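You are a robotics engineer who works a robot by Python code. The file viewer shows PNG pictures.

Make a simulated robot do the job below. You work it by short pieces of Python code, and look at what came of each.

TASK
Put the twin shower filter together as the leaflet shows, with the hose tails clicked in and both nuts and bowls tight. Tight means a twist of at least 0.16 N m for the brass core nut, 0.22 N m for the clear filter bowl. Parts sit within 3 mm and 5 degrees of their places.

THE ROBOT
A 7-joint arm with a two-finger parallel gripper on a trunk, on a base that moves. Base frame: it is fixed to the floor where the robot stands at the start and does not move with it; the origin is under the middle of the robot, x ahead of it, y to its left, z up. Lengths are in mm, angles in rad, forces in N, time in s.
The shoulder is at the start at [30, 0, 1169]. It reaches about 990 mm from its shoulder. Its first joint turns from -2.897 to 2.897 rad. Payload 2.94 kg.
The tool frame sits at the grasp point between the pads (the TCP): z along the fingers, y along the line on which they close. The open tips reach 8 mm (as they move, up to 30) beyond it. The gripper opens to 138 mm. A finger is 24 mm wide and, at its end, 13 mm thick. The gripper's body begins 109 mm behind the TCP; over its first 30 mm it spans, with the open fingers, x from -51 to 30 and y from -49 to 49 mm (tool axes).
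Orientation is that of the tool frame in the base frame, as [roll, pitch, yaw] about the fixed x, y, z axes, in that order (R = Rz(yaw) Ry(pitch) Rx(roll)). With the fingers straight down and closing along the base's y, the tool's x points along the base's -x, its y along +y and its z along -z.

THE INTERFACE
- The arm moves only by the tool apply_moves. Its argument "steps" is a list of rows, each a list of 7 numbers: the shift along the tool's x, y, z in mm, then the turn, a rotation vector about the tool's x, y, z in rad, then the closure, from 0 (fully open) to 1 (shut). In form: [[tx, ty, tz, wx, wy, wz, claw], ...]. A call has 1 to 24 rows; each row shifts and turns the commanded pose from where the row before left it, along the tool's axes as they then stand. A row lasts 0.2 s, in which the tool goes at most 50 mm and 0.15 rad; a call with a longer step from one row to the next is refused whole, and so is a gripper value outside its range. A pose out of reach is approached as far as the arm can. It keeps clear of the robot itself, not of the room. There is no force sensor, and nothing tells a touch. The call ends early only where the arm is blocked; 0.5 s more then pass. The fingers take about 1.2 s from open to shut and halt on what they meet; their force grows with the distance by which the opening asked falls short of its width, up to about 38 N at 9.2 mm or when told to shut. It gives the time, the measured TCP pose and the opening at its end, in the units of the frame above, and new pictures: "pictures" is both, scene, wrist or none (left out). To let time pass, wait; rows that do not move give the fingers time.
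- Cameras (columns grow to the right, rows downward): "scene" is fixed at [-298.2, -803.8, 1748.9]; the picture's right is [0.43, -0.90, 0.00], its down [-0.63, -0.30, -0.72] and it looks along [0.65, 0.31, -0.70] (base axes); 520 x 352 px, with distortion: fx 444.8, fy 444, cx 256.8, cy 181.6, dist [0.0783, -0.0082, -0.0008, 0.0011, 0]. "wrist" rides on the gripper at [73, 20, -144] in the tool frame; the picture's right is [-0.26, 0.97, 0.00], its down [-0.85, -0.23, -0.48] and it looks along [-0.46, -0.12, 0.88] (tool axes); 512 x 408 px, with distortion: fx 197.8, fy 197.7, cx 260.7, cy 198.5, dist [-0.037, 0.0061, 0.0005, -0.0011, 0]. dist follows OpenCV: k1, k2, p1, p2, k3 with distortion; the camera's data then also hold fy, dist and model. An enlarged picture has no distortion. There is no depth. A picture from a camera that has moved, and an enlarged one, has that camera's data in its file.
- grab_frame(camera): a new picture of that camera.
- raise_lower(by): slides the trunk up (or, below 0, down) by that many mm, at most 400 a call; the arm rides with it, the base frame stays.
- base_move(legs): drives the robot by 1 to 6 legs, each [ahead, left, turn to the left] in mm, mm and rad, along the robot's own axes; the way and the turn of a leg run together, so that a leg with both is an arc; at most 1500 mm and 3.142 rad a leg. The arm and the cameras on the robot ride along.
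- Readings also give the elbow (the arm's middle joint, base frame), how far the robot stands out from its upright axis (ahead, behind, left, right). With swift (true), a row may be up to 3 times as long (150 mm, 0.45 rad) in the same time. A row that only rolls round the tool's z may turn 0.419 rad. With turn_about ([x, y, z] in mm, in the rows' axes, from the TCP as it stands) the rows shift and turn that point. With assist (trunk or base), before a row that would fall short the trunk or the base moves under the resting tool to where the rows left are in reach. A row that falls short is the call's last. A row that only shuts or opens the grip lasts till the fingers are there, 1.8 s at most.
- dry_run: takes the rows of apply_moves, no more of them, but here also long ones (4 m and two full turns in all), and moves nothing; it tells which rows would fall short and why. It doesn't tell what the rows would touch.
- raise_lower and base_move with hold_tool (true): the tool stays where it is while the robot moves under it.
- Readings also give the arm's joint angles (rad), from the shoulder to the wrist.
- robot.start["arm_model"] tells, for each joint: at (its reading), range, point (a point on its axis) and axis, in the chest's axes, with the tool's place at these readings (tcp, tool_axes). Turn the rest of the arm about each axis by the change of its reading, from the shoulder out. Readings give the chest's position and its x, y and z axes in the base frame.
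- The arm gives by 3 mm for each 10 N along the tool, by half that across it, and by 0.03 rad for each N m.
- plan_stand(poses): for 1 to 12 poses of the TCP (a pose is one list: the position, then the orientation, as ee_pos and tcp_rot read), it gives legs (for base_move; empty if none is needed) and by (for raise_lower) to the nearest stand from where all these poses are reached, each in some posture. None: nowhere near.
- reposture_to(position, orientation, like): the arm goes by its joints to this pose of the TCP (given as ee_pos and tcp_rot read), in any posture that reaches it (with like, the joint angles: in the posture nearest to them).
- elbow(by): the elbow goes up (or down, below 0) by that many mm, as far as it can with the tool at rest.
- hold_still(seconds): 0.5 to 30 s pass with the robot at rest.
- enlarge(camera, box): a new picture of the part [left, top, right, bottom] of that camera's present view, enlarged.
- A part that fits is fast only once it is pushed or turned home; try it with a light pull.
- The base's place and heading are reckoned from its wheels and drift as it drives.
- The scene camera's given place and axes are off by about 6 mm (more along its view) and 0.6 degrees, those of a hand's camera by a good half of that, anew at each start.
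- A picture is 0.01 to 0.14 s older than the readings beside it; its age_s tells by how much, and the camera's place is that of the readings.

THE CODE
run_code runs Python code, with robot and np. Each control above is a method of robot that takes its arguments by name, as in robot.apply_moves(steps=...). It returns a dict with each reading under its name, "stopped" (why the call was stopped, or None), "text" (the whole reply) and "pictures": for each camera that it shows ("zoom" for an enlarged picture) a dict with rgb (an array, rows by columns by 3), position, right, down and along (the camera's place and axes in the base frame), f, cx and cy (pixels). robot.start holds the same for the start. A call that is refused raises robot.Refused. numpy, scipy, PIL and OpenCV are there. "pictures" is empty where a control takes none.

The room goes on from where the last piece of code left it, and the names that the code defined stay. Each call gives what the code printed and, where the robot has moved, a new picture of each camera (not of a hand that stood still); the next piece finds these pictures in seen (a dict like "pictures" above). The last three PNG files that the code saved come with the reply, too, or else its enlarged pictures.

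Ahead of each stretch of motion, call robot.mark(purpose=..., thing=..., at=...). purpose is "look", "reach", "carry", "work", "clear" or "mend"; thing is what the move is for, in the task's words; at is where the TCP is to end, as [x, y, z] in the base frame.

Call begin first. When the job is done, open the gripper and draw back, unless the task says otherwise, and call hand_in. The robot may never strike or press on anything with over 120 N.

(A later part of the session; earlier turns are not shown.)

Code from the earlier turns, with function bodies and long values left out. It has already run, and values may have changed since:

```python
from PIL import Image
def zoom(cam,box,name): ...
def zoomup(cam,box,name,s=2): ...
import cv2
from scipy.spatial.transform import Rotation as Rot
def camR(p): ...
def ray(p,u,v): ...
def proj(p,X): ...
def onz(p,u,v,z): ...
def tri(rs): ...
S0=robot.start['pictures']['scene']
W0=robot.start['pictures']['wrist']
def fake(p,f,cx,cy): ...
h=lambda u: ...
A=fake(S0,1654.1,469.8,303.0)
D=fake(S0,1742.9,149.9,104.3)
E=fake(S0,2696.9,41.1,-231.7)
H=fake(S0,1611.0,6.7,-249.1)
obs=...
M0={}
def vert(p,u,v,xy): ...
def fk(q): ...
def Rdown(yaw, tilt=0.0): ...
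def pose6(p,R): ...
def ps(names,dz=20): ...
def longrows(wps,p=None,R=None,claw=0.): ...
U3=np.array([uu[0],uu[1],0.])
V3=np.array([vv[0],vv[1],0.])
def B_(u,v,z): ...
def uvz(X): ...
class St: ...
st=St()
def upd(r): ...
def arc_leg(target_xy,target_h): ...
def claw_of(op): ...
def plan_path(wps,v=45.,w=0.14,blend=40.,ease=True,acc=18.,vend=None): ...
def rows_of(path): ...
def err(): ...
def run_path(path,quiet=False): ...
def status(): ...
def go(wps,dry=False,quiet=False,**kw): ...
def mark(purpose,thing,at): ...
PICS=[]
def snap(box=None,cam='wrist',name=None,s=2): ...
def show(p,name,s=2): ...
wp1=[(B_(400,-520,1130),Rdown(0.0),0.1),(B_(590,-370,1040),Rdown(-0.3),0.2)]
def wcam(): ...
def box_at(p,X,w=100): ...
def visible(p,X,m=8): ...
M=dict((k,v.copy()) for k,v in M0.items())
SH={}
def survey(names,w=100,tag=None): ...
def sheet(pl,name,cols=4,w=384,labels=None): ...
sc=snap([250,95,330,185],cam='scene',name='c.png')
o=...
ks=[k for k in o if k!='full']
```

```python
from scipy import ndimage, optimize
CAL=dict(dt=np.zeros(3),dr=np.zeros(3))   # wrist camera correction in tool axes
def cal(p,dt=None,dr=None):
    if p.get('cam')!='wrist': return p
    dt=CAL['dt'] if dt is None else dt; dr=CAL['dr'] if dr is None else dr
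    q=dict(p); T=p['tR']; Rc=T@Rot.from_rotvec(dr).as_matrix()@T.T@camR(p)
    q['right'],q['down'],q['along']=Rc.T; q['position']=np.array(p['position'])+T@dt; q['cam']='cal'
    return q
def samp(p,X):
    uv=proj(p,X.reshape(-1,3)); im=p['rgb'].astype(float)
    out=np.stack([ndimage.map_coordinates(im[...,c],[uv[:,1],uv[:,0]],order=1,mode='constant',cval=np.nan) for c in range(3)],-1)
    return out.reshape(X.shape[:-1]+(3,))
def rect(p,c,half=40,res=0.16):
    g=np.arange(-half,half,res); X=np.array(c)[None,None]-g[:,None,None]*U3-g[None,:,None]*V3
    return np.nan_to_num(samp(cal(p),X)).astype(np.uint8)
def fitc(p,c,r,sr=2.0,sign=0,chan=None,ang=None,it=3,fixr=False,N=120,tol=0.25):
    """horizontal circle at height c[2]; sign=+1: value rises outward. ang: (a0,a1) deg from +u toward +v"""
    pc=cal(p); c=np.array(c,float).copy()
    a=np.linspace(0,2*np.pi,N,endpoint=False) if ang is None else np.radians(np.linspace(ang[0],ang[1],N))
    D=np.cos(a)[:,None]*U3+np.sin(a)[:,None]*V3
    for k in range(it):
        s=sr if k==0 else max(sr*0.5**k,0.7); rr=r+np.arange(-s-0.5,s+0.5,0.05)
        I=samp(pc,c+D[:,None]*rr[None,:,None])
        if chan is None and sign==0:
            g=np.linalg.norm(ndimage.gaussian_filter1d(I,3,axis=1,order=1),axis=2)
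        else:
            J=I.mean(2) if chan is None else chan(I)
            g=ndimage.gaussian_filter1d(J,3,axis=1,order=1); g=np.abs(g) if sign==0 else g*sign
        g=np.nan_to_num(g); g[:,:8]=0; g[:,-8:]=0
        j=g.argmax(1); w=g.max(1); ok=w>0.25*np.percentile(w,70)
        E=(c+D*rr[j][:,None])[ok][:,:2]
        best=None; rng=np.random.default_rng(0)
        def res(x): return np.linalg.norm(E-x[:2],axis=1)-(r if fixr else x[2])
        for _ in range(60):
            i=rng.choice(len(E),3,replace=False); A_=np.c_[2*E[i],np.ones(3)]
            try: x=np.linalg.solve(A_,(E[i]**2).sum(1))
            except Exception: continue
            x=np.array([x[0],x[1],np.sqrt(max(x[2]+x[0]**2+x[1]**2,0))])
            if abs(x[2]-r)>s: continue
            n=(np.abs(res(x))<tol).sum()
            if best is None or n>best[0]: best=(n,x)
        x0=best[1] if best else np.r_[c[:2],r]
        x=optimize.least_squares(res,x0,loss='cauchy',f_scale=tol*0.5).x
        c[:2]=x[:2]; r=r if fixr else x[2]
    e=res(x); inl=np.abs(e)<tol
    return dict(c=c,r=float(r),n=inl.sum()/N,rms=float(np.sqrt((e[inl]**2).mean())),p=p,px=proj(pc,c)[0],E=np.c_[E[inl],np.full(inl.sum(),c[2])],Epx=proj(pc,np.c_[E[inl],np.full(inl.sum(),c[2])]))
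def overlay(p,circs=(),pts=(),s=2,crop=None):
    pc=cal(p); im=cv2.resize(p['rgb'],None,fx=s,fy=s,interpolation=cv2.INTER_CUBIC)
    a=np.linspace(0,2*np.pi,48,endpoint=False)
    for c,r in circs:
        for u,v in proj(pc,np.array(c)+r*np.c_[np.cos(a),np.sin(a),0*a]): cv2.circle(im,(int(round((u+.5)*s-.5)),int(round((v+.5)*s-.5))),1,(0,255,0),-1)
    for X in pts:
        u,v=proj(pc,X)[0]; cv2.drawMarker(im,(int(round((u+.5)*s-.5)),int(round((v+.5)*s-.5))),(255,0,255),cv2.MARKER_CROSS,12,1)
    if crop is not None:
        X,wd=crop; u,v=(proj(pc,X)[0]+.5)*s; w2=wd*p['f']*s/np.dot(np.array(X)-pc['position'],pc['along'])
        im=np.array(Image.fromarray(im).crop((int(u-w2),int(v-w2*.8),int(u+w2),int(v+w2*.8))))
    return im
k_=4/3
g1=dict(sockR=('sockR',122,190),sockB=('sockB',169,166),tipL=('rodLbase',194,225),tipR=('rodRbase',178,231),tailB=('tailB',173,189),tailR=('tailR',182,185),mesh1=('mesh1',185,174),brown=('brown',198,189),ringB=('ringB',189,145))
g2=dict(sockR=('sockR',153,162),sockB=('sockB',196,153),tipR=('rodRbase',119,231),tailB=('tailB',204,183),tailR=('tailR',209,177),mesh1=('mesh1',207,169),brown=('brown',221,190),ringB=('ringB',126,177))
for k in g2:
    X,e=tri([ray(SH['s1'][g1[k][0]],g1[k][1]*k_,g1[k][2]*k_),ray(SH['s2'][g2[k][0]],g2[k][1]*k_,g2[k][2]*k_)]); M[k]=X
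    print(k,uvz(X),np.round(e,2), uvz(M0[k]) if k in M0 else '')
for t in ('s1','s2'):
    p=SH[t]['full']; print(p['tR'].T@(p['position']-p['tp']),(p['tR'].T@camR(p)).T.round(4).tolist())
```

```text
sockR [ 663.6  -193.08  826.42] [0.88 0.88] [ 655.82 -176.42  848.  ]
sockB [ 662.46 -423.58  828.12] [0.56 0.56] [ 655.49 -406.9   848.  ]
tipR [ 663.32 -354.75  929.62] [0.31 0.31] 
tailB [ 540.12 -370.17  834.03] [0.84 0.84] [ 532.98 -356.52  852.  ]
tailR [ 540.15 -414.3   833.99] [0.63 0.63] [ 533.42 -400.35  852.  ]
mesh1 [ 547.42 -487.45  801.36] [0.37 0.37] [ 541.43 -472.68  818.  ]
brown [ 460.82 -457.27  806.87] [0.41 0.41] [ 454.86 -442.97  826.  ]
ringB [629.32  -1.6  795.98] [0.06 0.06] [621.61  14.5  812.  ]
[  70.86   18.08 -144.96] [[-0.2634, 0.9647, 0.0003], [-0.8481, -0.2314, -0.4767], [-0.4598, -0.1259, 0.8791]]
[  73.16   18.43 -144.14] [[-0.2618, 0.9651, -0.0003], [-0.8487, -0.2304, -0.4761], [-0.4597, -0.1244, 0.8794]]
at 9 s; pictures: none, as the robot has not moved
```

```python
r=robot.grab_frame(camera='wrist');print(r['text']);print({k:v for k,v in r['pictures']['wrist'].items() if k!='rgb'})
print(st.r['text'])
for t in ('s1','s2'):
    for k,p in SH[t].items(): print(t,k,p['position'],p['along'].round(4).tolist(),p['age_s'])
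p=W0;T=Rot.from_euler('xyz',robot.start['tcp_rot']).as_matrix();print(T.T@(p['position']-robot.start['ee_pos']),(T.T@camR(p)).T.round(4).tolist())
print(seen['wrist']['position'])
```

```text
taken
{'position': array([ 454.7, -324.2, 1149.4]), 'right': array([ 0.48,  0.88, -0.  ]), 'down': array([ 0.77, -0.42,  0.48]), 'along': array([ 0.42, -0.23, -0.88]), 'f': 197.8, 'cx': 260.7, 'cy': 198.5, 'fy': 197.7, 'dist': array([-0.04,  0.01,  0.  , -0.  ,  0.  ]), 'model': 'radial', 'age_s': 0.087}
time_s: 8.6
ee_pos: [521.9, -359.9, 1005.6]
tcp_rot: [-3.139, 0.004, 2.903]
opening: 76.4
joint angles: [-0.62, 0.251, -0.515, 2.175, 0.178, 0.752, -0.117]
elbow: [270.8, -273.6, 1509.9]
joints allow a turn about the tool's z of: [4.014, -3.142]
trunk travel left (down, up): [-389.0, 65.0]
robot x, y, heading: [125.6, -278.1, -0.344]
stands out: [454.0, 283.0, 283.0, 283.0]
chest position: [123.8, -278.4, 1169.7]
chest axes: [[0.9412, -0.3378, 0.0], [0.3378, 0.9412, -0.0001], [0.0, 0.0001, 1.0]]
s1 full [ 385.3 -487.6 1185.9] [0.2933, -0.3767, -0.8787] 0.097
s1 sockR [ 385.3 -487.6 1185.9] [0.2933, -0.3767, -0.8787] 0.097
s1 sockB [ 385.3 -487.6 1185.9] [0.2933, -0.3767, -0.8787] 0.097
s1 rodLbase [ 385.3 -487.6 1185.9] [0.2933, -0.3767, -0.8787] 0.097
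s1 rodRbase [ 385.3 -487.6 1185.9] [0.2933, -0.3767, -0.8787] 0.097
s1 tailB [ 385.3 -487.6 1185.9] [0.2933, -0.3767, -0.8787] 0.097
s1 tailR [ 385.3 -487.6 1185.9] [0.2933, -0.3767, -0.8787] 0.097
s1 mesh1 [ 385.3 -487.6 1185.9] [0.2933, -0.3767, -0.8787] 0.097
s1 mesh2 [ 385.3 -487.6 1185.9] [0.2933, -0.3767, -0.8787] 0.097
s1 pink [ 385.3 -487.6 1185.9] [0.2933, -0.3767, -0.8787] 0.097
s1 brown [ 385.3 -487.6 1185.9] [0.2933, -0.3767, -0.8787] 0.097
s1 black [ 385.3 -487.6 1185.9] [0.2933, -0.3767, -0.8787] 0.097
s1 ringB [ 385.3 -487.6 1185.9] [0.2933, -0.3767, -0.8787] 0.097
s1 red [ 385.3 -487.6 1185.9] [0.2933, -0.3767, -0.8787] 0.097
s1 tealL [ 385.3 -487.6 1185.9] [0.2933, -0.3767, -0.8787] 0.097
s1 bowl1 [ 385.3 -487.6 1185.9] [0.2933, -0.3767, -0.8787] 0.097
s1 bowl2 [ 385.3 -487.6 1185.9] [0.2933, -0.3767, -0.8787] 0.097
s1 nutR [ 385.3 -487.6 1185.9] [0.2933, -0.3767, -0.8787] 0.097
s1 yellow [ 385.3 -487.6 1185.9] [0.2933, -0.3767, -0.8787] 0.097
s1 fL [ 385.3 -487.6 1185.9] [0.2933, -0.3767, -0.8787] 0.097
s1 fR [ 385.3 -487.6 1185.9] [0.2933, -0.3767, -0.8787] 0.097
s1 scene [-298.2 -803.9 1748.9] [0.6485, 0.3061, -0.6969] 0.094
s2 full [ 454.7 -324.2 1149.4] [0.4201, -0.2326, -0.8772] 0.087
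s2 sockR [ 454.7 -324.2 1149.4] [0.4201, -0.2326, -0.8772] 0.087
s2 sockB [ 454.7 -324.2 1149.4] [0.4201, -0.2326, -0.8772] 0.087
s2 rodLbase [ 454.7 -324.2 1149.4] [0.4201, -0.2326, -0.8772] 0.087
s2 rodRbase [ 454.7 -324.2 1149.4] [0.4201, -0.2326, -0.8772] 0.087
s2 tailB [ 454.7 -324.2 1149.4] [0.4201, -0.2326, -0.8772] 0.087
s2 tailR [ 454.7 -324.2 1149.4] [0.4201, -0.2326, -0.8772] 0.087
s2 mesh1 [ 454.7 -324.2 1149.4] [0.4201, -0.2326, -0.8772] 0.087
s2 brown [ 454.7 -324.2 1149.4] [0.4201, -0.2326, -0.8772] 0.087
s2 black [ 454.7 -324.2 1149.4] [0.4201, -0.2326, -0.8772] 0.087
s2 ringB [ 454.7 -324.2 1149.4] [0.4201, -0.2326, -0.8772] 0.087
s2 ringA [ 454.7 -324.2 1149.4] [0.4201, -0.2326, -0.8772] 0.087
s2 green [ 454.7 -324.2 1149.4] [0.4201, -0.2326, -0.8772] 0.087
s2 tealL [ 454.7 -324.2 1149.4] [0.4201, -0.2326, -0.8772] 0.087
s2 bowl1 [ 454.7 -324.2 1149.4] [0.4201, -0.2326, -0.8772] 0.087
s2 fL [ 454.7 -324.2 1149.4] [0.4201, -0.2326, -0.8772] 0.087
s2 fR [ 454.7 -324.2 1149.4] [0.4201, -0.2326, -0.8772] 0.087
[  73.75   18.34 -144.28] [[-0.2625, 0.9649, 0.0024], [-0.8484, -0.2296, -0.4769], [-0.4597, -0.1272, 0.8789]]
[ 454.7 -324.2 1149.4]
at 9 s; pictures: none, as the robot has not moved
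```

```python
r=robot.hold_still(seconds=0.5);print(r['text']);upd(r);status()
p=snap();print(p['position'],p['along'].round(4).tolist(),p['tR'].T@(p['position']-p['tp']),(p['tR'].T@camR(p)).T.round(4).tolist())
def fk_world(r):
    pp,RR,_,_=fk(np.array(r['joint angles']));C=np.array(r['chest axes']).T
    return np.array(r['chest position'])+C@pp,C@RR
print(fk_world(r)[0],st.p,st.cp)
a=SH['s2']['sockR'];b=snap(box_at(SH['s2']['full'],M0['sockR'],86))
print(a['f'],a['cx'],a['cy'],b['f'],b['cx'],b['cy'])
print(cv2.phaseCorrelate(a['rgb'].mean(2),b['rgb'].mean(2)))
```

```text
time_s: 9.1
ee_pos: [521.8, -360.1, 1005.6]
tcp_rot: [-3.14, 0.003, 2.899]
opening: 76.4
joint angles: [-0.62, 0.251, -0.515, 2.175, 0.178, 0.752, -0.117]
elbow: [270.8, -273.6, 1509.9]
trunk travel left (down, up): [-389.0, 65.0]
robot x, y, heading: [125.6, -278.1, -0.344]
stands out: [454.0, 283.0, 283.0, 283.0]
chest position: [123.7, -278.5, 1169.7]
chest axes: [[0.9412, -0.3378, 0.0], [0.3378, 0.9412, 0.0], [0.0, 0.0, 1.0]]
t 9.1 uvz [ 612.24 -164.64 1005.6 ] err(uvz) [0.24 0.36 0.6 ] roterr mrad [-1.29 -3.14 -1.23] open 76.4 q [-0.62  0.25 -0.52  2.17  0.18  0.75 -0.12]
[ 454.6 -324.5 1149.4] [0.42, -0.2325, -0.8772] [  73.35   18.19 -144.05] [[-0.2582, 0.9661, 0.0003], [-0.849, -0.2268, -0.4772], [-0.4609, -0.1234, 0.8788]]
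[ 520.74 -360.07 1007.23] [ 521.8 -360.1 1005.6] [ 521.45 -360.36 1005.  ]
1167.4 265.7 347.4 1167.4 265.7 347.4
((0.3900895305219194, -0.07404241933511457), 0.9817861659150945)
at 9 s; pictures: scene, wrist, 092_zoom.png
```

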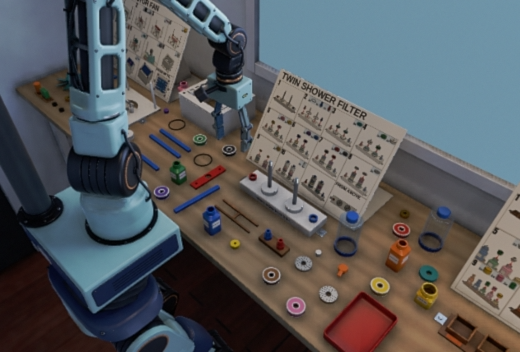

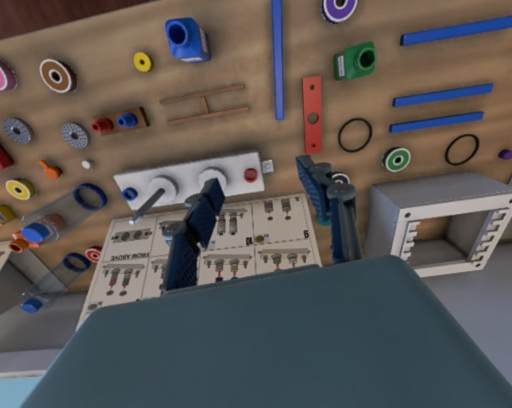

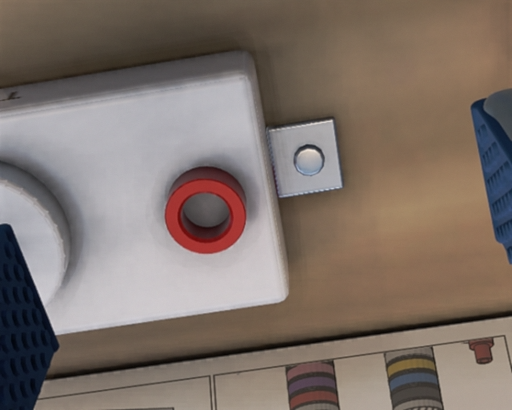

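```python
ZT=793.5
off=np.mean([M[k]-M0[k] for k in ('sockR','sockB','tailB','tailR','mesh1','brown','ringB')],0);print(uvz(off))
for k in M0:
    if k not in g2: M[k]=M0[k]+off
M['tipL']=onz(SH['s1']['rodLbase'],194*k_,225*k_,M['tipR'][2]);print(uvz(M['tipL']))
for k,n,x,y,z in [('ringA','ringA',157,169,796),('green','green',116,172,808)]:
    M[k]=onz(SH['s2'][n],x*k_,y*k_,z);print(k,uvz(M[k]))
f=SH['s2']['full']
print('redbar',[uvz(onz(f,h(x),h(y),ZT+5)) for x,y in [(606,155),(642,152),(642,304),(612,307)]])
print('bluebars',[uvz(onz(f,h(x),h(y),ZT+5)) for x,y in [(781,252),(781,265),(966,226),(966,238),(787,200),(787,213)]])
print('box',[uvz(onz(f,h(x),h(y),ZT)) for x,y in [(742,371),(935,346)]])
tgt=M['ringB'].copy();tgt[2]=ZT+85
go([(B_(624,-30,940),Rdown(0.45),claw_of(76)),(tgt,Rdown(0.6),claw_of(76))],blend=50)
o=survey(['sockR','sockB','rodLbase','rodRbase','tailB','tailR','black','ringB','ringA','green','purple','tealL','white'],tag='s3')
ks=[k for k in o if k!='full'];sheet([o[k] for k in ks],'a.png',labels=ks)
o['scene']=snap([165,120,251,178],cam='scene',name='b.png')
p=o['full'];print(p['tR'].T@(p['position']-p['tp']),(p['tR'].T@camR(p)).T.round(4).tolist())
```

```text
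[  6.9  -15.16 -18.46]
[ 663.35 -260.69  929.62]
ringA [685.53 199.84 796.  ]
green [682.98  73.62 808.  ]
redbar [array([527.7 , -86.73, 798.5 ]), array([529.87, -59.28, 798.5 ]), array([649.14, -62.45, 798.5 ]), array([647.66, -89.4 , 798.5 ])]
bluebars [array([621.85,  57.47, 798.5 ]), array([633.02,  58.96, 798.5 ]), array([623.17, 214.32, 798.5 ]), array([633.37, 217.85, 798.5 ]), array([580.87,  56.97, 798.5 ]), array([590.88,  58.32, 798.5 ])]
box [array([734.71,  37.28, 793.5 ]), array([737.39, 228.88, 793.5 ])]
t 11.3 uvz [627.76  -1.32 876.6 ] err(uvz) [-1.55  0.29 -1.9 ] roterr mrad [-6.61  1.55 -5.03] open 76.4 q [-0.71  0.66 -0.23  1.98  0.27  0.54 -0.31]
[  72.2    18.48 -144.13] [[-0.2603, 0.9655, 0.0007], [-0.8494, -0.2285, -0.4758], [-0.4593, -0.1244, 0.8796]]
at 11 s; pictures: scene, wrist, a.png, b.png
```

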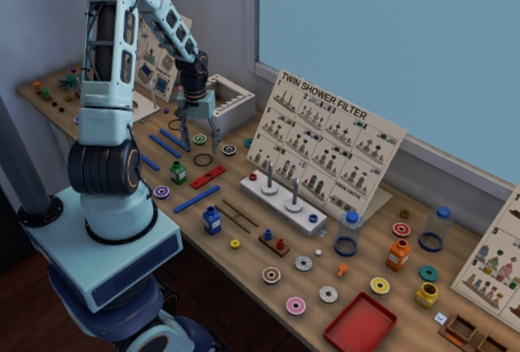

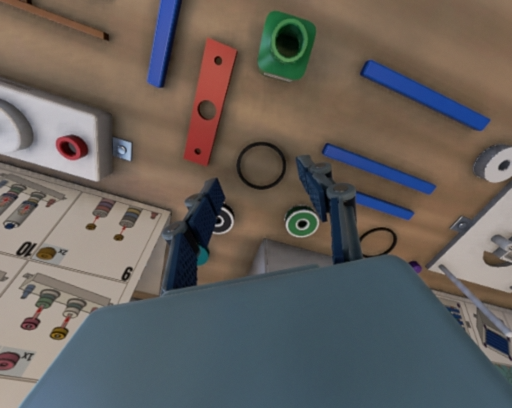

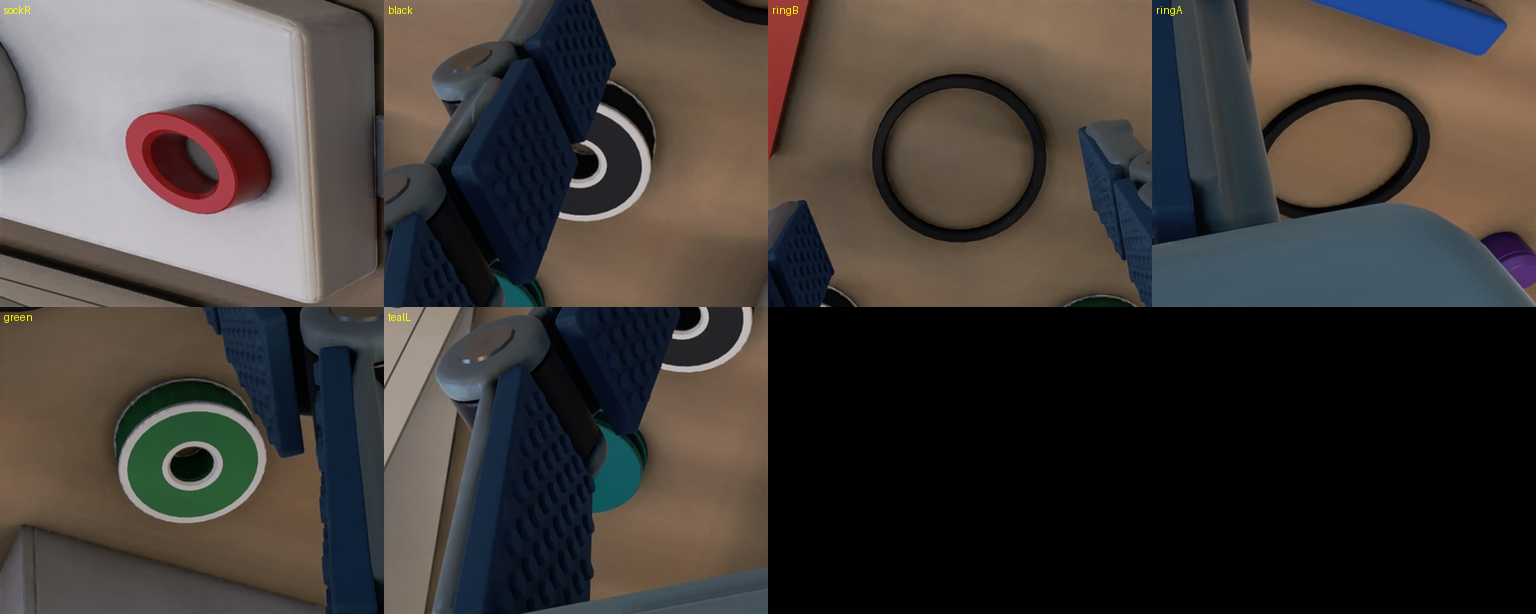

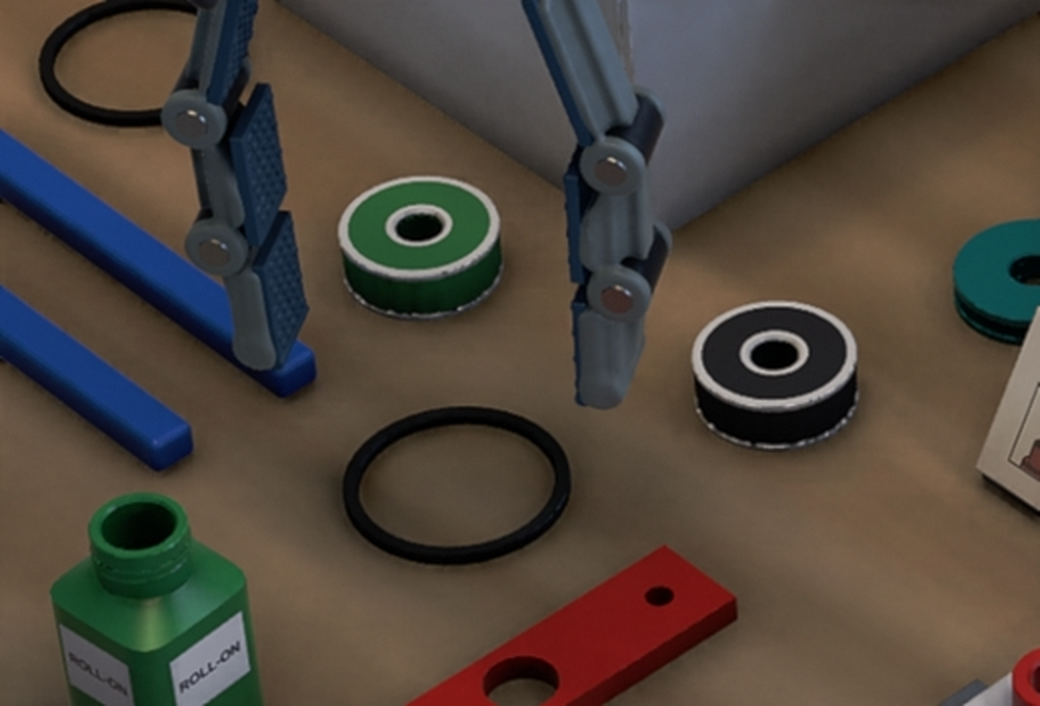

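```python
OBS=[]  # (name, tag, picture, centre px)
def addobs(name,tag,f): 
    global OBS
    OBS=[o for o in OBS if not(o[0]==name and o[1]==tag)]; OBS.append((name,tag,f['p'],f['px'],f['r']/abs(cal(f['p'])['position'][2]-f['c'][2])))
mn=lambda I:I.min(2)
def fit_cart(p,c,sr=2.5):
    f=fitc(p,c,20.0,sr=sr,sign=+1,chan=mn); return f
def fit_ring(p,c,sr=2.5):
    a=fitc(p,c,30.0,sr=sr,sign=+1,tol=0.4); b=fitc(p,a['c'],25.5,sr=1.5,sign=-1,tol=0.4)
    c2=(a['c']+b['c'])/2; return dict(c=c2,r=(a['r']+b['r'])/2,ro=a['r'],ri=b['r'],n=min(a['n'],b['n']),rms=a['rms'],p=p,px=proj(cal(p),c2)[0])
ims=[];lab=[]
def rep(name,tag,f,wd=35,add=True):
    print(name,tag,uvz(f['c']),'r %.2f n %.2f rms %.2f'%(f['r'],f['n'],f['rms']),('%.2f %.2f'%(f['ri'],f['ro'])) if 'ri' in f else '')
    ims.append(overlay(f['p'],[(f['c'],f['r'])],[f['c']],crop=(f['c'],wd)));lab.append(name+' '+str(tag))
    if add: addobs(name,tag,f)
for t in ('s1','s2','s3'):
    rep('ringB',t,fit_ring(SH[t]['ringB'],M['ringB']),45)
    c=M['sockR'] if t!='s3' else onz(SH[t]['sockR'],181*k_,163*k_,M['sockR'][2])
    rep('sockR',t,fitc(SH[t]['sockR'],c,11.5,sr=1.3),20)
for t in ('s1','s2'):
    rep('sockB',t,fitc(SH[t]['sockB'],M['sockB'],11.5,sr=1.3),20)
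    rep('brown',t,fit_cart(SH[t]['brown'],M['brown']))
    rep('tipR',t,fitc(SH[t]['rodRbase'],M['tipR'],2.7,sr=0.9,sign=-1),10)
    rep('tailB',t,fitc(SH[t]['tailB'],M['tailB'],3.6,sr=1.2,sign=+1),12)
    rep('tailR',t,fitc(SH[t]['tailR'],M['tailR'],3.6,sr=1.2,sign=+1),12)
rep('green','s2',fit_cart(SH['s2']['green'],M['green']))
rep('green','s3',fit_cart(SH['s3']['green'],onz(SH['s3']['green'],192*k_,158*k_,808)))
rep('black','s1',fit_cart(SH['s1']['black'],onz(SH['s1']['black'],153*k_,201*k_,808)))
rep('tipL','s1',fitc(SH['s1']['rodLbase'],M['tipL'],2.7,sr=0.9,sign=-1),10)
sheet(ims,'a.png',cols=5,w=320,labels=lab)
```

```text
ringB s1 [630.53  -2.73 795.98] r 27.65 n 0.63 rms 0.24 24.68 30.63
sockR s1 [ 664.4  -191.41  826.42] r 11.87 n 0.76 rms 0.12 
ringB s2 [630.45  -1.92 795.98] r 27.58 n 0.88 rms 0.18 25.14 30.03
sockR s2 [ 664.92 -193.12  826.42] r 11.84 n 0.81 rms 0.09 
ringB s3 [631.71  -0.86 795.98] r 27.49 n 0.99 rms 0.13 25.21 29.78
sockR s3 [ 666.99 -196.6   826.42] r 11.91 n 0.82 rms 0.08 
sockB s1 [ 663.12 -423.97  828.12] r 11.79 n 0.82 rms 0.10 
brown s1 [ 460.59 -457.41  806.87] r 19.49 n 1.00 rms 0.03 
tipR s1 [ 663.02 -355.12  929.62] r 2.99 n 1.00 rms 0.04 
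tailB s1 [ 540.15 -370.69  834.03] r 4.16 n 1.00 rms 0.05 
tailR s1 [ 540.02 -414.78  833.99] r 4.15 n 1.00 rms 0.03 
sockB s2 [ 664.01 -424.91  828.12] r 11.80 n 0.78 rms 0.12 
brown s2 [ 461.73 -458.31  806.87] r 19.53 n 1.00 rms 0.04 
tipR s2 [ 663.79 -354.91  929.62] r 3.01 n 1.00 rms 0.03 
tailB s2 [ 541.1  -370.26  834.03] r 4.01 n 0.99 rms 0.07 
tailR s2 [ 541.09 -414.42  833.99] r 4.03 n 0.98 rms 0.07 
green s2 [683.47  74.34 808.  ] r 19.25 n 1.00 rms 0.05 
green s3 [684.87  74.86 808.  ] r 19.25 n 1.00 rms 0.04 
black s1 [715.14 -34.   808.  ] r 19.32 n 1.00 rms 0.06 
tipL s1 [ 663.33 -260.76  929.62] r 2.96 n 0.87 rms 0.05
at 11 s; pictures: a.png
```

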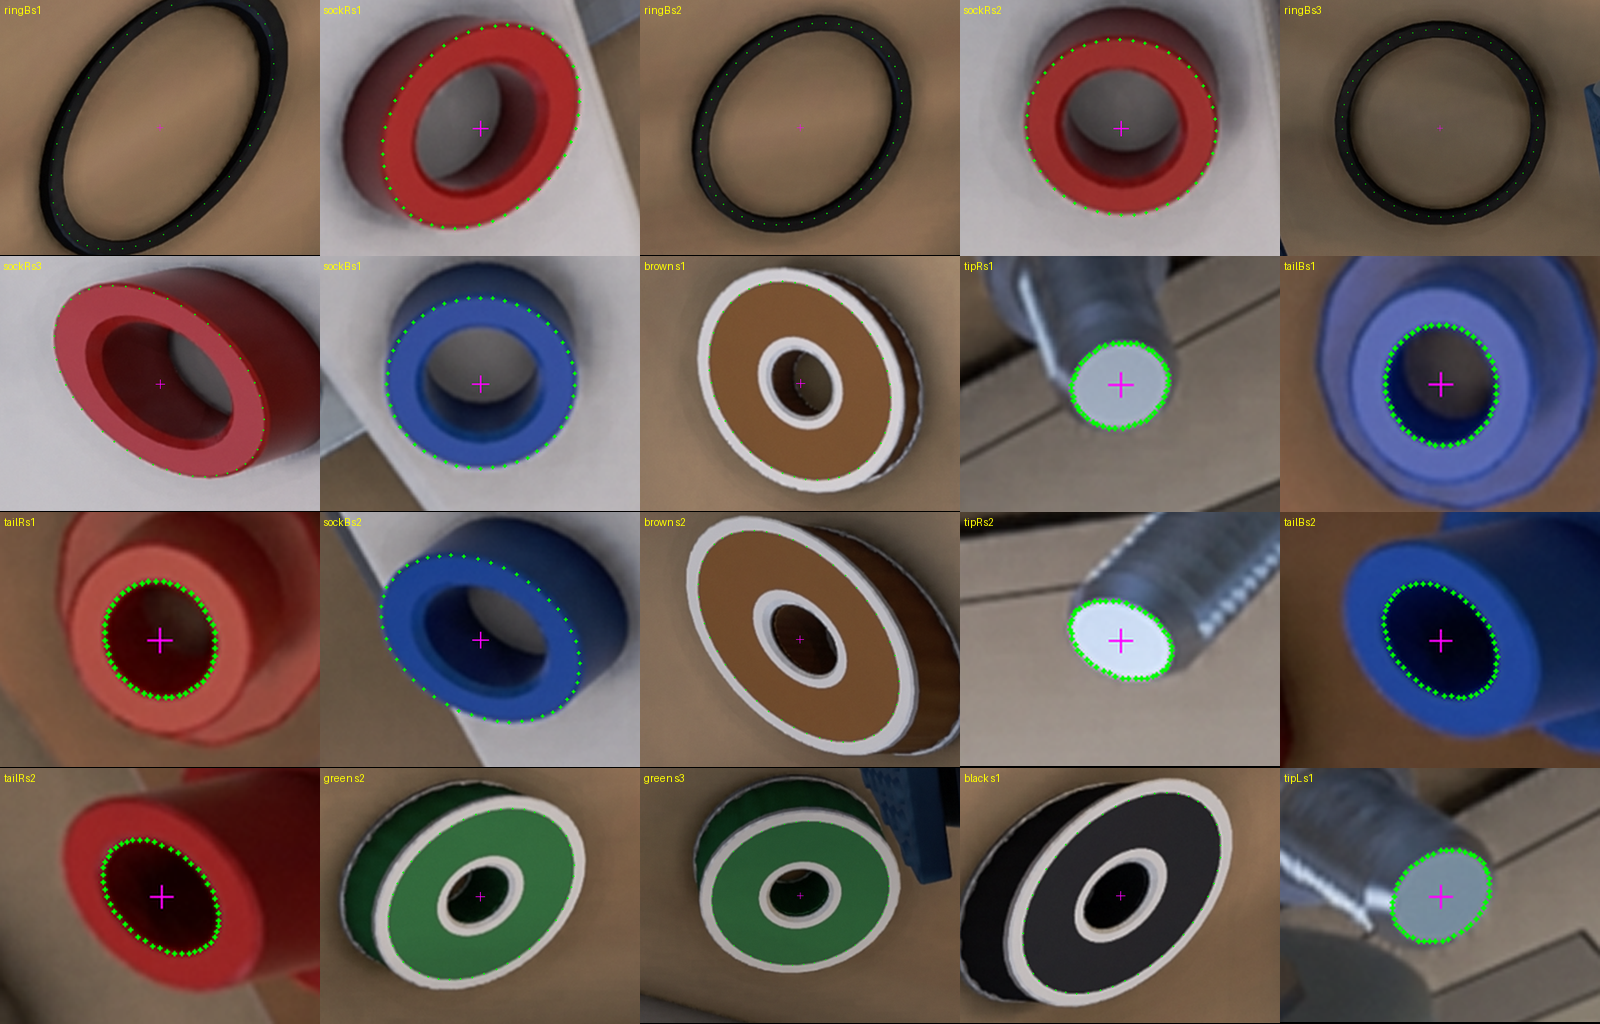

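```python
SAME=[('sockR','sockB'),('tailB','tailR'),('tipL','tipR'),('brown','green'),('brown','black')]
def bundle(obs=None,sp=0.15,sa=0.0003,spx=0.1,verbose=True,extra=None,same=None,apply=True):
    obs=OBS if obs is None else obs; same=SAME if same is None else same
    names=sorted({o[0] for o in obs}); tags=sorted({o[1] for o in obs},key=str)
    X0={}
    for n in names:
        oo=[o for o in obs if o[0]==n]; X0[n]=onz(cal(oo[0][2]),*oo[0][3],M[n][2])
    x0=np.r_[CAL['dt'],CAL['dr']*100,np.concatenate([X0[n] for n in names]),np.zeros(6*len(tags))]
    nN=len(names)
    def f(x,split=False):
        dt,dr=x[:3],x[3:6]/100; X=x[6:6+3*nN].reshape(-1,3); E=x[6+3*nN:].reshape(-1,6); out=[];rr={}
        for n,t,p,px,ratio in obs:
            q=cal(p,dt,dr); e=E[tags.index(t)]; Rc=Rot.from_rotvec(e[3:]/100).as_matrix()@camR(q); o=q['position']+e[:3]
            d=Rc@np.array([(px[0]-p['cx'])/p['f'],(px[1]-p['cy'])/p['f'],1]); d/=np.linalg.norm(d)
            Y=X[names.index(n)]-o; out.append((Y-d*(Y@d))/(spx*(3 if 'ring' in n else 1)))
        if split: return out
        out+= [dt/3,dr/0.006,(E[:,:3]/sp).ravel(),(E[:,3:]/100/sa).ravel()]
        out.append([(X[names.index(a),2]-X[names.index(b),2])/0.1 for a,b in same if a in names and b in names])
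        out.append([(X[i,2]-M[n][2])/10 for i,n in enumerate(names)])
        if extra: out.append(extra(dt,dr))
        return np.concatenate(out)
    s=optimize.least_squares(f,x0,loss='soft_l1',f_scale=2.); x=s.x
    cov=np.linalg.pinv(s.jac.T@s.jac); sd=np.sqrt(np.diag(cov))
    if verbose:
        print('cost',s.cost,'dt',x[:3],'+-',sd[:3],'dr mrad',x[3:6]*10,'+-',sd[3:6]*10)
        res=f(x,True)
        for i,n in enumerate(names): print(' ',n,uvz(x[6+3*i:9+3*i]),[ (o[1],round(float(np.linalg.norm(r_)*spx),2),round(float(o[4]*(cal(o[2],x[:3],x[3:6]/100)['position'][2]-x[8+3*i])),2)) for o,r_ in zip(obs,res) if o[0]==n])
        print(' stops',{t:np.round(e*[1,1,1,10,10,10],2).tolist() for t,e in zip(tags,x[6+3*nN:].reshape(-1,6))})
    if apply:
        CAL['dt'],CAL['dr']=x[:3].copy(),x[3:6]/100
        for i,n in enumerate(names): M[n]=x[6+3*i:9+3*i].copy()
    return x
x=bundle()
```

```text
cost 7.342502983801587 dt [1.86 0.94 0.83] +- [1.22 1.38 2.26] dr mrad [ 0.2  -2.26  2.66] +- [1.1  1.99 3.45]
  black [714.36 -34.38 808.68] [('s1', 0.0, 19.24)]
  brown [ 460.18 -455.13  808.68] [('s1', 0.1, 19.36), ('s2', 0.1, 19.37)]
  green [682.71  73.92 808.68] [('s2', 0.03, 19.16), ('s3', 0.03, 19.12)]
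  ringB [630.59  -0.87 793.89] [('s1', 0.09, 27.74), ('s2', 0.09, 27.68), ('s3', 0.01, 27.65)]
  sockB [ 660.96 -422.28  830.61] [('s1', 0.02, 11.69), ('s2', 0.02, 11.68)]
  sockR [ 661.96 -192.39  830.61] [('s1', 0.09, 11.7), ('s2', 0.1, 11.65), ('s3', 0.03, 11.61)]
  tailB [ 539.28 -369.43  833.75] [('s1', 0.01, 4.16), ('s2', 0.02, 4.01)]
  tailR [ 539.09 -413.46  833.76] [('s1', 0.05, 4.14), ('s2', 0.05, 4.02)]
  tipL [ 661.95 -260.08  929.98] [('s1', 0.0, 2.95)]
  tipR [ 661.45 -354.05  929.98] [('s1', 0.03, 2.98), ('s2', 0.03, 3.0)]
 stops {'s1': [0.01, 0.05, -0.1, 0.06, -0.01, 0.4], 's2': [0.0, -0.08, 0.21, -0.12, -0.05, -0.48], 's3': [-0.01, 0.03, -0.08, 0.04, 0.05, 0.04]}
at 11 s; pictures: none, as the robot has not moved
```

```python
fa=snap([175,168,261,237]);fb=snap([275,140,361,209])
def grid(p,name,s=3,crop=None,step=20):
    a=p['rgb'].astype(float); a=np.clip((a/255)**0.6*255,0,255).astype(np.uint8)
    l,t,r_,b=crop if crop else (0,0,a.shape[1],a.shape[0])
    im=cv2.resize(a[t:b,l:r_],None,fx=s,fy=s,interpolation=cv2.INTER_CUBIC)
    for x in range((l//step+1)*step,r_,step):
        for y in range((t//step+1)*step,b,step):
            cv2.circle(im,(int((x-l+.5)*s),int((y-t+.5)*s)),1,(255,255,0),-1)
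        cv2.putText(im,str(x),(int((x-l)*s)-10,12),0,0.4,(255,255,0),1)
    for y in range((t//step+1)*step,b,step): cv2.putText(im,str(y),(0,int((y-t)*s)+4),0,0.4,(255,255,0),1)
    Image.fromarray(im).save(name)
grid(fa,'a.png',4,(40,40,330,320));grid(fb,'b.png',4,(100,60,400,360))
sc=snap([172,125,224,160],cam='scene');grid(sc,'c.png',3)
```

```text
at 11 s; pictures: a.png, b.png, c.png
```

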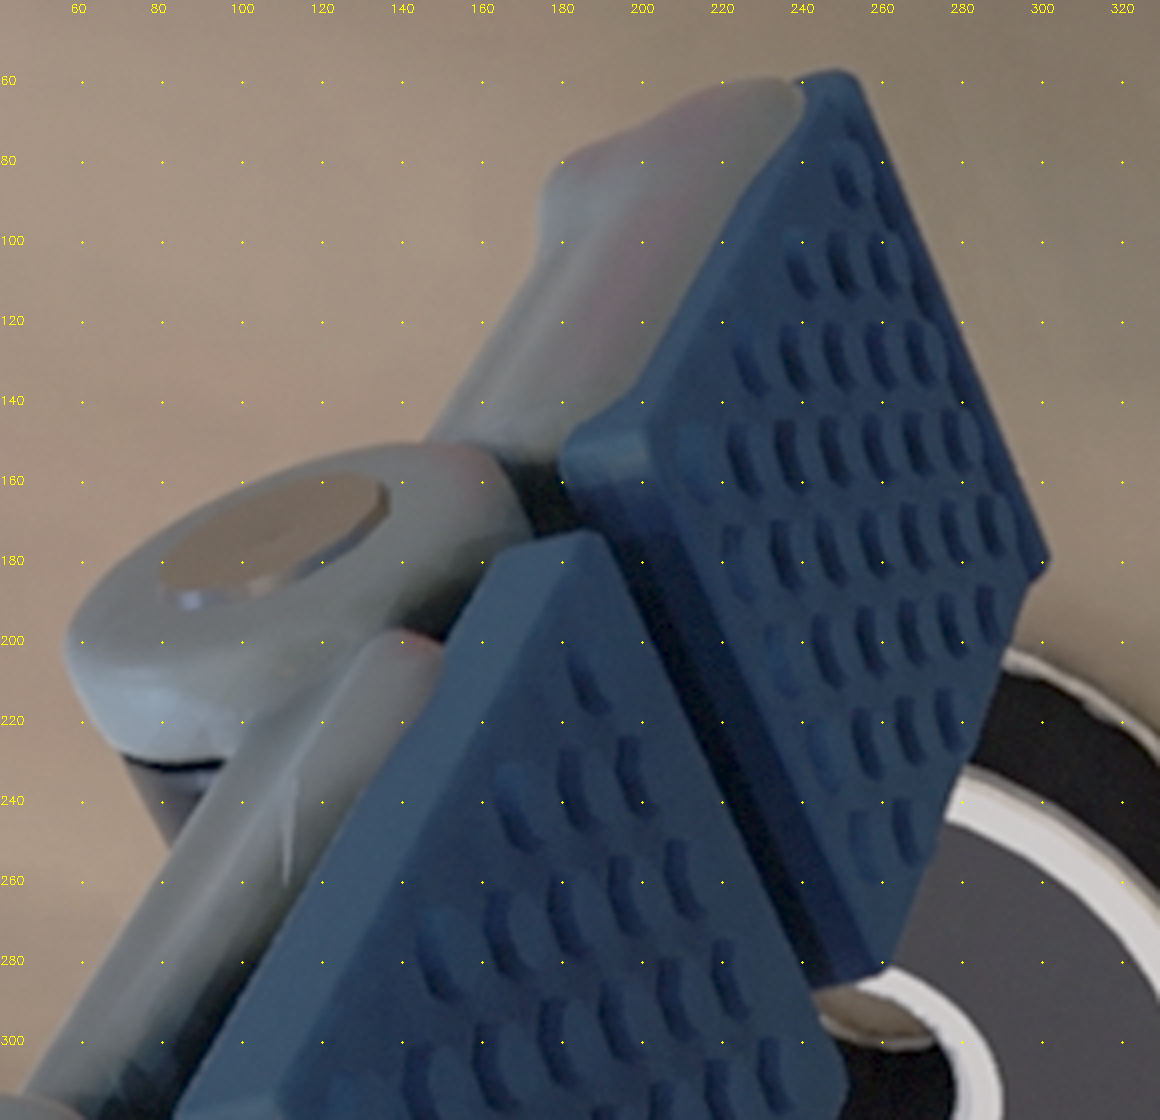

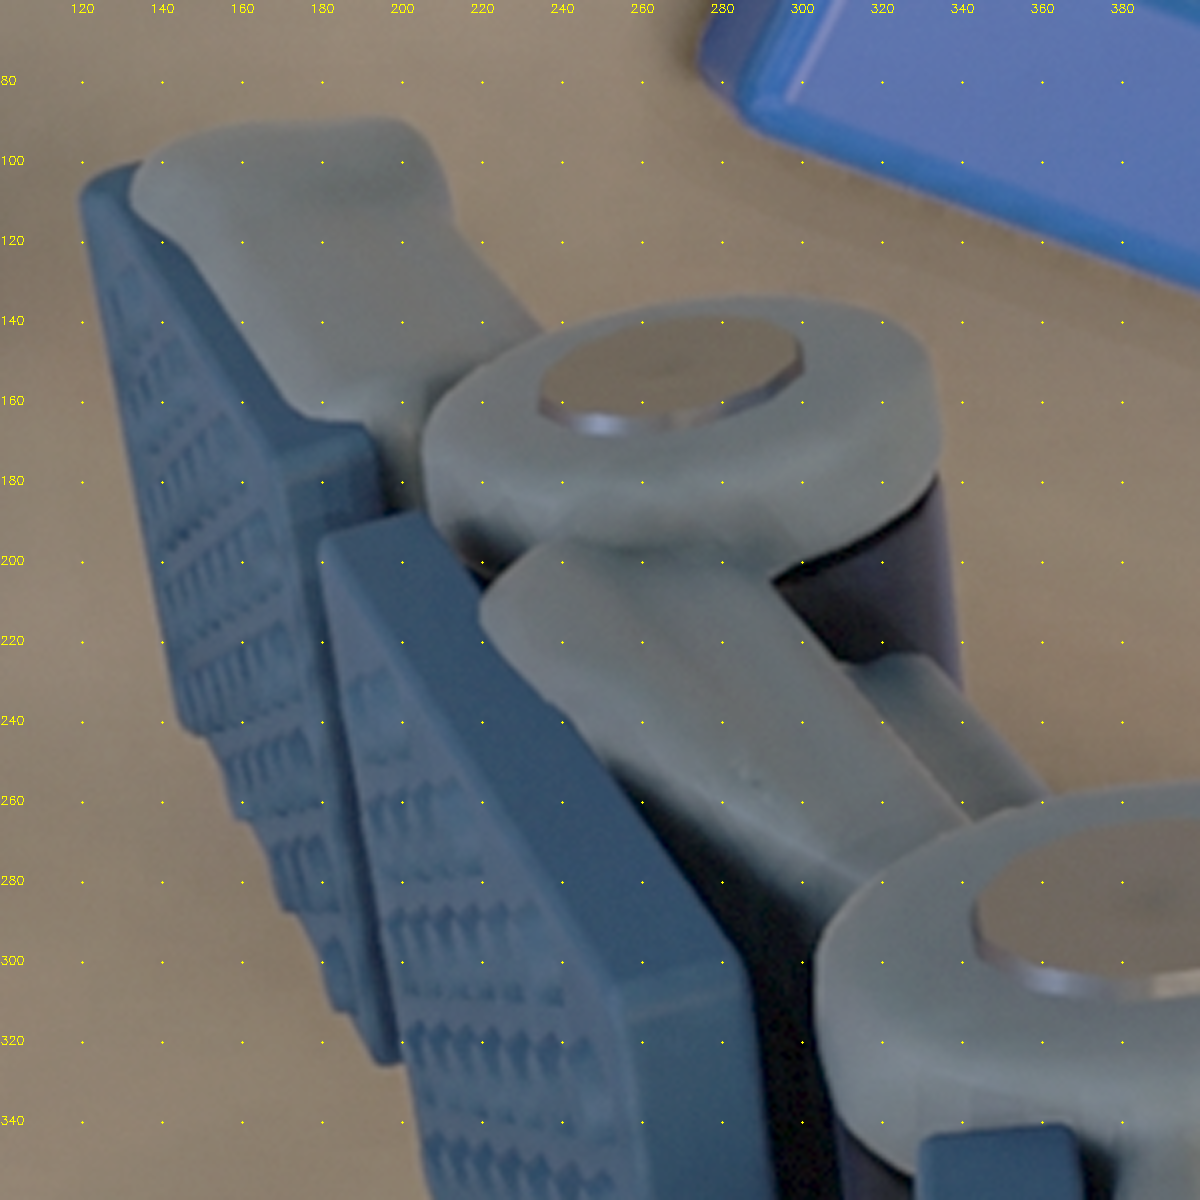

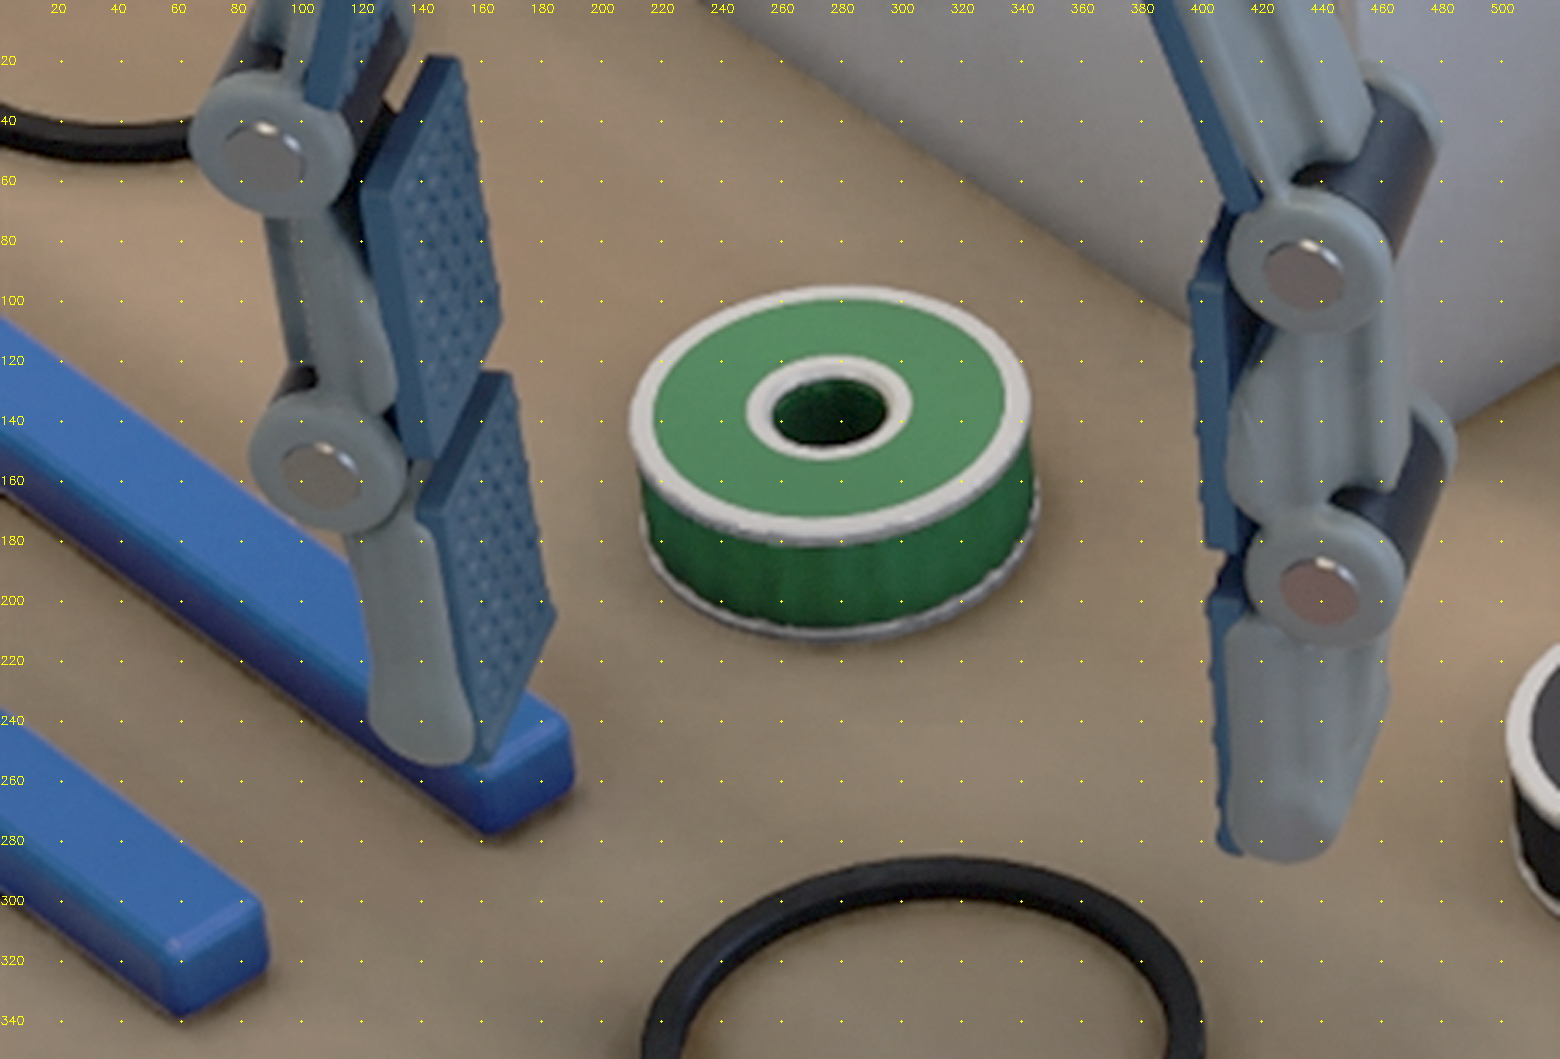

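```python
ps_=[SH['s1']['full'],SH['s2']['full'],SH['s3']['full'],PICS[[i for i,p in enumerate(PICS) if p['t']==9.1][0]]]
Rs=[p['tR'].T@camR(p) for p in ps_]+[Rot.from_euler('xyz',robot.start['tcp_rot']).as_matrix().T@camR(W0)]
TCR=Rot.from_matrix(Rs).mean().as_matrix(); TCp=np.array([73.25,18.35,-144.15]); print(TCR.T.round(4).tolist())
def toolpose(p):
    Rc=Rot.from_matrix(camR(p)).as_matrix(); T=Rc@TCR.T; return np.array(p['position'])-T@TCp,T
def intool(p,dt=None,dr=None):
    dt=CAL['dt'] if dt is None else dt; dr=CAL['dr'] if dr is None else dr
    q=dict(p); Rc=Rot.from_rotvec(dr).as_matrix()@TCR; q['right'],q['down'],q['along']=Rc.T; q['position']=TCp+dt; q['cam']='tool'; return q
FO=[(fa,-1,1,'tip',(252.5,57.5)),(fa,-1,-1,'tip',(302,179)),(fa,-1,1,'top',(204,148)),(fa,-1,-1,'top',(260,282)),(fa,-1,1,'cap',(107.5,173)),
    (fb,1,1,'tip',(119.5,105.5)),(fb,1,-1,'tip',(145,243)),(fb,1,1,'top',(171,178)),(fb,1,-1,'top',(194,325)),(fb,1,1,'cap',(267,151.5))]
def fres(y,dt,dr):
    w,g,zt,zo,xc,yc,zc,g2=y; out=[]
    for p,sy,sx,k,px in FO:
        X={'tip':[sx*w,sy*g,zt],'top':[sx*w,sy*g2,zo],'cap':[xc,sy*yc,zc]}[k]
        out.append(proj(intool(p,dt,dr),X)[0]-px)
    return np.concatenate(out)
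y0=np.array([11.5,38.5,24,-5,13,50,-5,38.5])
for g in (38.2,38.6,39.0):
    f=lambda z: np.r_[fres(z[:8],np.array([z[8],z[9],0]),z[10:13]/1000),(z[1]-g)*100,(z[7]-g)*2,(z[10:13]-CAL['dr']*1000)/np.array([1.1,2,3.5])]
    s=optimize.least_squares(f,np.r_[y0,0,0,CAL['dr']*1000]);print(g,s.x,s.cost,np.round(s.fun[:20],1))
for t in SH: 
    a,b=toolpose(SH[t]['full']);print(t,uvz(a),uvz(SH[t]['full']['tp']))
print(uvz(st.cp))
```

```text
[[-0.2612, 0.9653, 0.0007], [-0.8487, -0.2293, -0.4766], [-0.4599, -0.1251, 0.8791]]
38.2 [11.64 38.2  32.93  1.34 13.34 51.68 -2.99 39.57 -1.16  2.77 -0.71 -3.42 -1.52] 25.538780557422125 [ 1.4  0.8  0.5  0.  -2.5 -0.   1.1  0.3 -0.2 -0.9  1.5  2.3  0.9 -2.9 -2.6 -1.9  0.5  1.4  0.2  0.8]
38.6 [11.76 38.6  34.78  2.86 13.48 52.22 -1.52 39.98 -0.41  2.99 -0.72 -3.41 -1.52] 25.61801125990503 [ 1.4  0.8  0.5  0.  -2.5 -0.   1.1  0.3 -0.2 -0.9  1.5  2.3  0.9 -2.9 -2.6 -1.9  0.5  1.4  0.2  0.8]
39.0 [11.89 39.   36.63  4.38 13.62 52.76 -0.04 40.4   0.34  3.21 -0.72 -3.4  -1.52] 25.697869580943664 [ 1.4  0.8  0.5  0.  -2.4 -0.   1.1  0.3 -0.2 -0.9  1.5  2.3  0.9 -2.9 -2.6 -1.9  0.5  1.4  0.2  0.8]
s1 [ 590.89 -369.87 1041.82] [ 588.73 -368.79 1041.  ]
s2 [ 612.3  -164.22 1005.56] [ 612.27 -164.41 1005.6 ]
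s3 [628.41  -0.59 876.51] [627.76  -1.32 876.6 ]
[629.32  -1.6  878.5 ]
at 11 s; pictures: none, as the robot has not moved
```

```python
def sbox(X,w=86):
    u,v=proj(S0c(),X)[0]; hh=w*352/520; l=np.clip(u-w/2,0,520-w);t=np.clip(v-hh/2,0,352-hh); return [l,t,l+w,t+hh]
SC=dict(dt=np.zeros(3),dr=np.zeros(3))
def scal(p,dt=None,dr=None):
    dt=SC['dt'] if dt is None else dt; dr=SC['dr'] if dr is None else dr
    q=dict(p); Rc=Rot.from_rotvec(dr).as_matrix()@camR(S0); q['right'],q['down'],q['along']=Rc.T; q['position']=np.array(S0['position'])+dt; q['cam']='cal'; return q
def S0c(): return scal(S0)
# first: coarse from hand-picked pixels
pairs=[('green',A,516,286),('black',A,734,364),('brown',H,118,175),('sockR',D,268,160),('sockB',D,741,486),('tailB',E,218,134),('tailR',E,370,247),('ringB',A,539,444),('tipL',D,407,50),('tipR',D,611,183)]
f=lambda z: np.r_[np.concatenate([proj(scal(p,z[:3],z[3:]/1000),M[n])[0]-[h(u),h(v)] for n,p,u,v in pairs]),z[:3]/15,z[3:]/15]
s=optimize.least_squares(f,np.zeros(6));print(s.x,np.round(s.fun,1));SC['dt'],SC['dr']=s.x[:3],s.x[3:]/1000
SO={};ims=[];lab=[]
for n in ['green','black','brown','sockR','sockB','tailB','tailR','ringB','tipL','tipR','pink','yellow','red','purple','blue']:
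    p=scal(snap(sbox(M[n]),cam='scene'))
    c=M[n].copy()
    if n in('pink','yellow','red','purple','blue'):
        pp,u,v,_=obs[n]; c=onz(scal(pp),h(u),h(v),M['green'][2])
    if n=='ringB': f=fit_ring(p,c)
    elif 'sock' in n: f=fitc(p,c,11.65,sr=1.2,tol=0.4)
    elif 'tail' in n: f=fitc(p,c,4.0,sr=1.2,sign=1,tol=0.4)
    elif 'tip' in n: f=fitc(p,c,3.0,sr=0.8,tol=0.4)
    else: f=fit_cart(p,c,2.0)
    SO[n]=f; rep(n,'sc',f,wd=max(f['r']*1.6,10),add=False); print('     vs',uvz(M[n]))
sheet(ims,'a.png',cols=5,w=320,labels=lab)
fc=snap([150,170,236,239]);fd=snap([310,150,396,219]);fe=snap([140,195,226,264])
grid(fd,'b.png',2);grid(fe,'c.png',2)
```

```text
[ -1.51  -2.99 -10.31  -5.41   3.58 -11.27] [-0.3 -0.4  0.2 -0.6  0.1 -1.  -0.1  1.2  0.4  0.5  0.2 -0.1 -0.1  0.5  0.4  0.1 -0.7 -0.1 -0.1 -0.4 -0.1 -0.2 -0.7 -0.4  0.2 -0.8]
green sc [682.86  74.   808.68] r 19.22 n 0.93 rms 0.11 
     vs [682.71  73.92 808.68]
black sc [714.   -34.36 808.68] r 19.22 n 0.97 rms 0.11 
     vs [714.36 -34.38 808.68]
brown sc [ 459.6  -455.51  808.68] r 19.35 n 1.00 rms 0.07 
     vs [ 460.18 -455.13  808.68]
sockR sc [ 661.67 -192.74  830.61] r 11.83 n 0.84 rms 0.15 
     vs [ 661.96 -192.39  830.61]
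sockB sc [ 661.01 -422.32  830.61] r 11.77 n 0.81 rms 0.17 
     vs [ 660.96 -422.28  830.61]
tailB sc [ 539.31 -369.44  833.75] r 3.96 n 1.00 rms 0.10 
     vs [ 539.28 -369.43  833.75]
tailR sc [ 539.28 -413.43  833.76] r 4.04 n 1.00 rms 0.11 
     vs [ 539.09 -413.46  833.76]
ringB sc [630.41  -0.61 793.89] r 27.78 n 0.48 rms 0.23 24.63 30.92
     vs [630.59  -0.87 793.89]
tipL sc [ 662.56 -259.77  929.98] r 3.05 n 0.83 rms 0.14 
     vs [ 661.95 -260.08  929.98]
tipR sc [ 662.2  -353.68  929.98] r 3.04 n 0.81 rms 0.19 
     vs [ 661.45 -354.05  929.98]
pink sc [ 438.22 -552.76  808.68] r 19.40 n 1.00 rms 0.06 
     vs [ 441.14 -555.27  807.54]
yellow sc [ 620.5  -660.63  808.68] r 19.36 n 1.00 rms 0.06 
     vs [ 623.72 -660.56  807.54]
red sc [ 809.6  -605.06  808.68] r 19.30 n 1.00 rms 0.09 
     vs [ 811.48 -602.94  807.54]
purple sc [446.05 -32.29 808.68] r 19.30 n 0.95 rms 0.08 
     vs [444.79 -35.19 807.54]
blue sc [468.09 444.49 808.68] r 18.99 n 0.35 rms 0.09 
     vs [464.   445.7  807.54]
at 11 s; pictures: a.png, b.png, c.png
```

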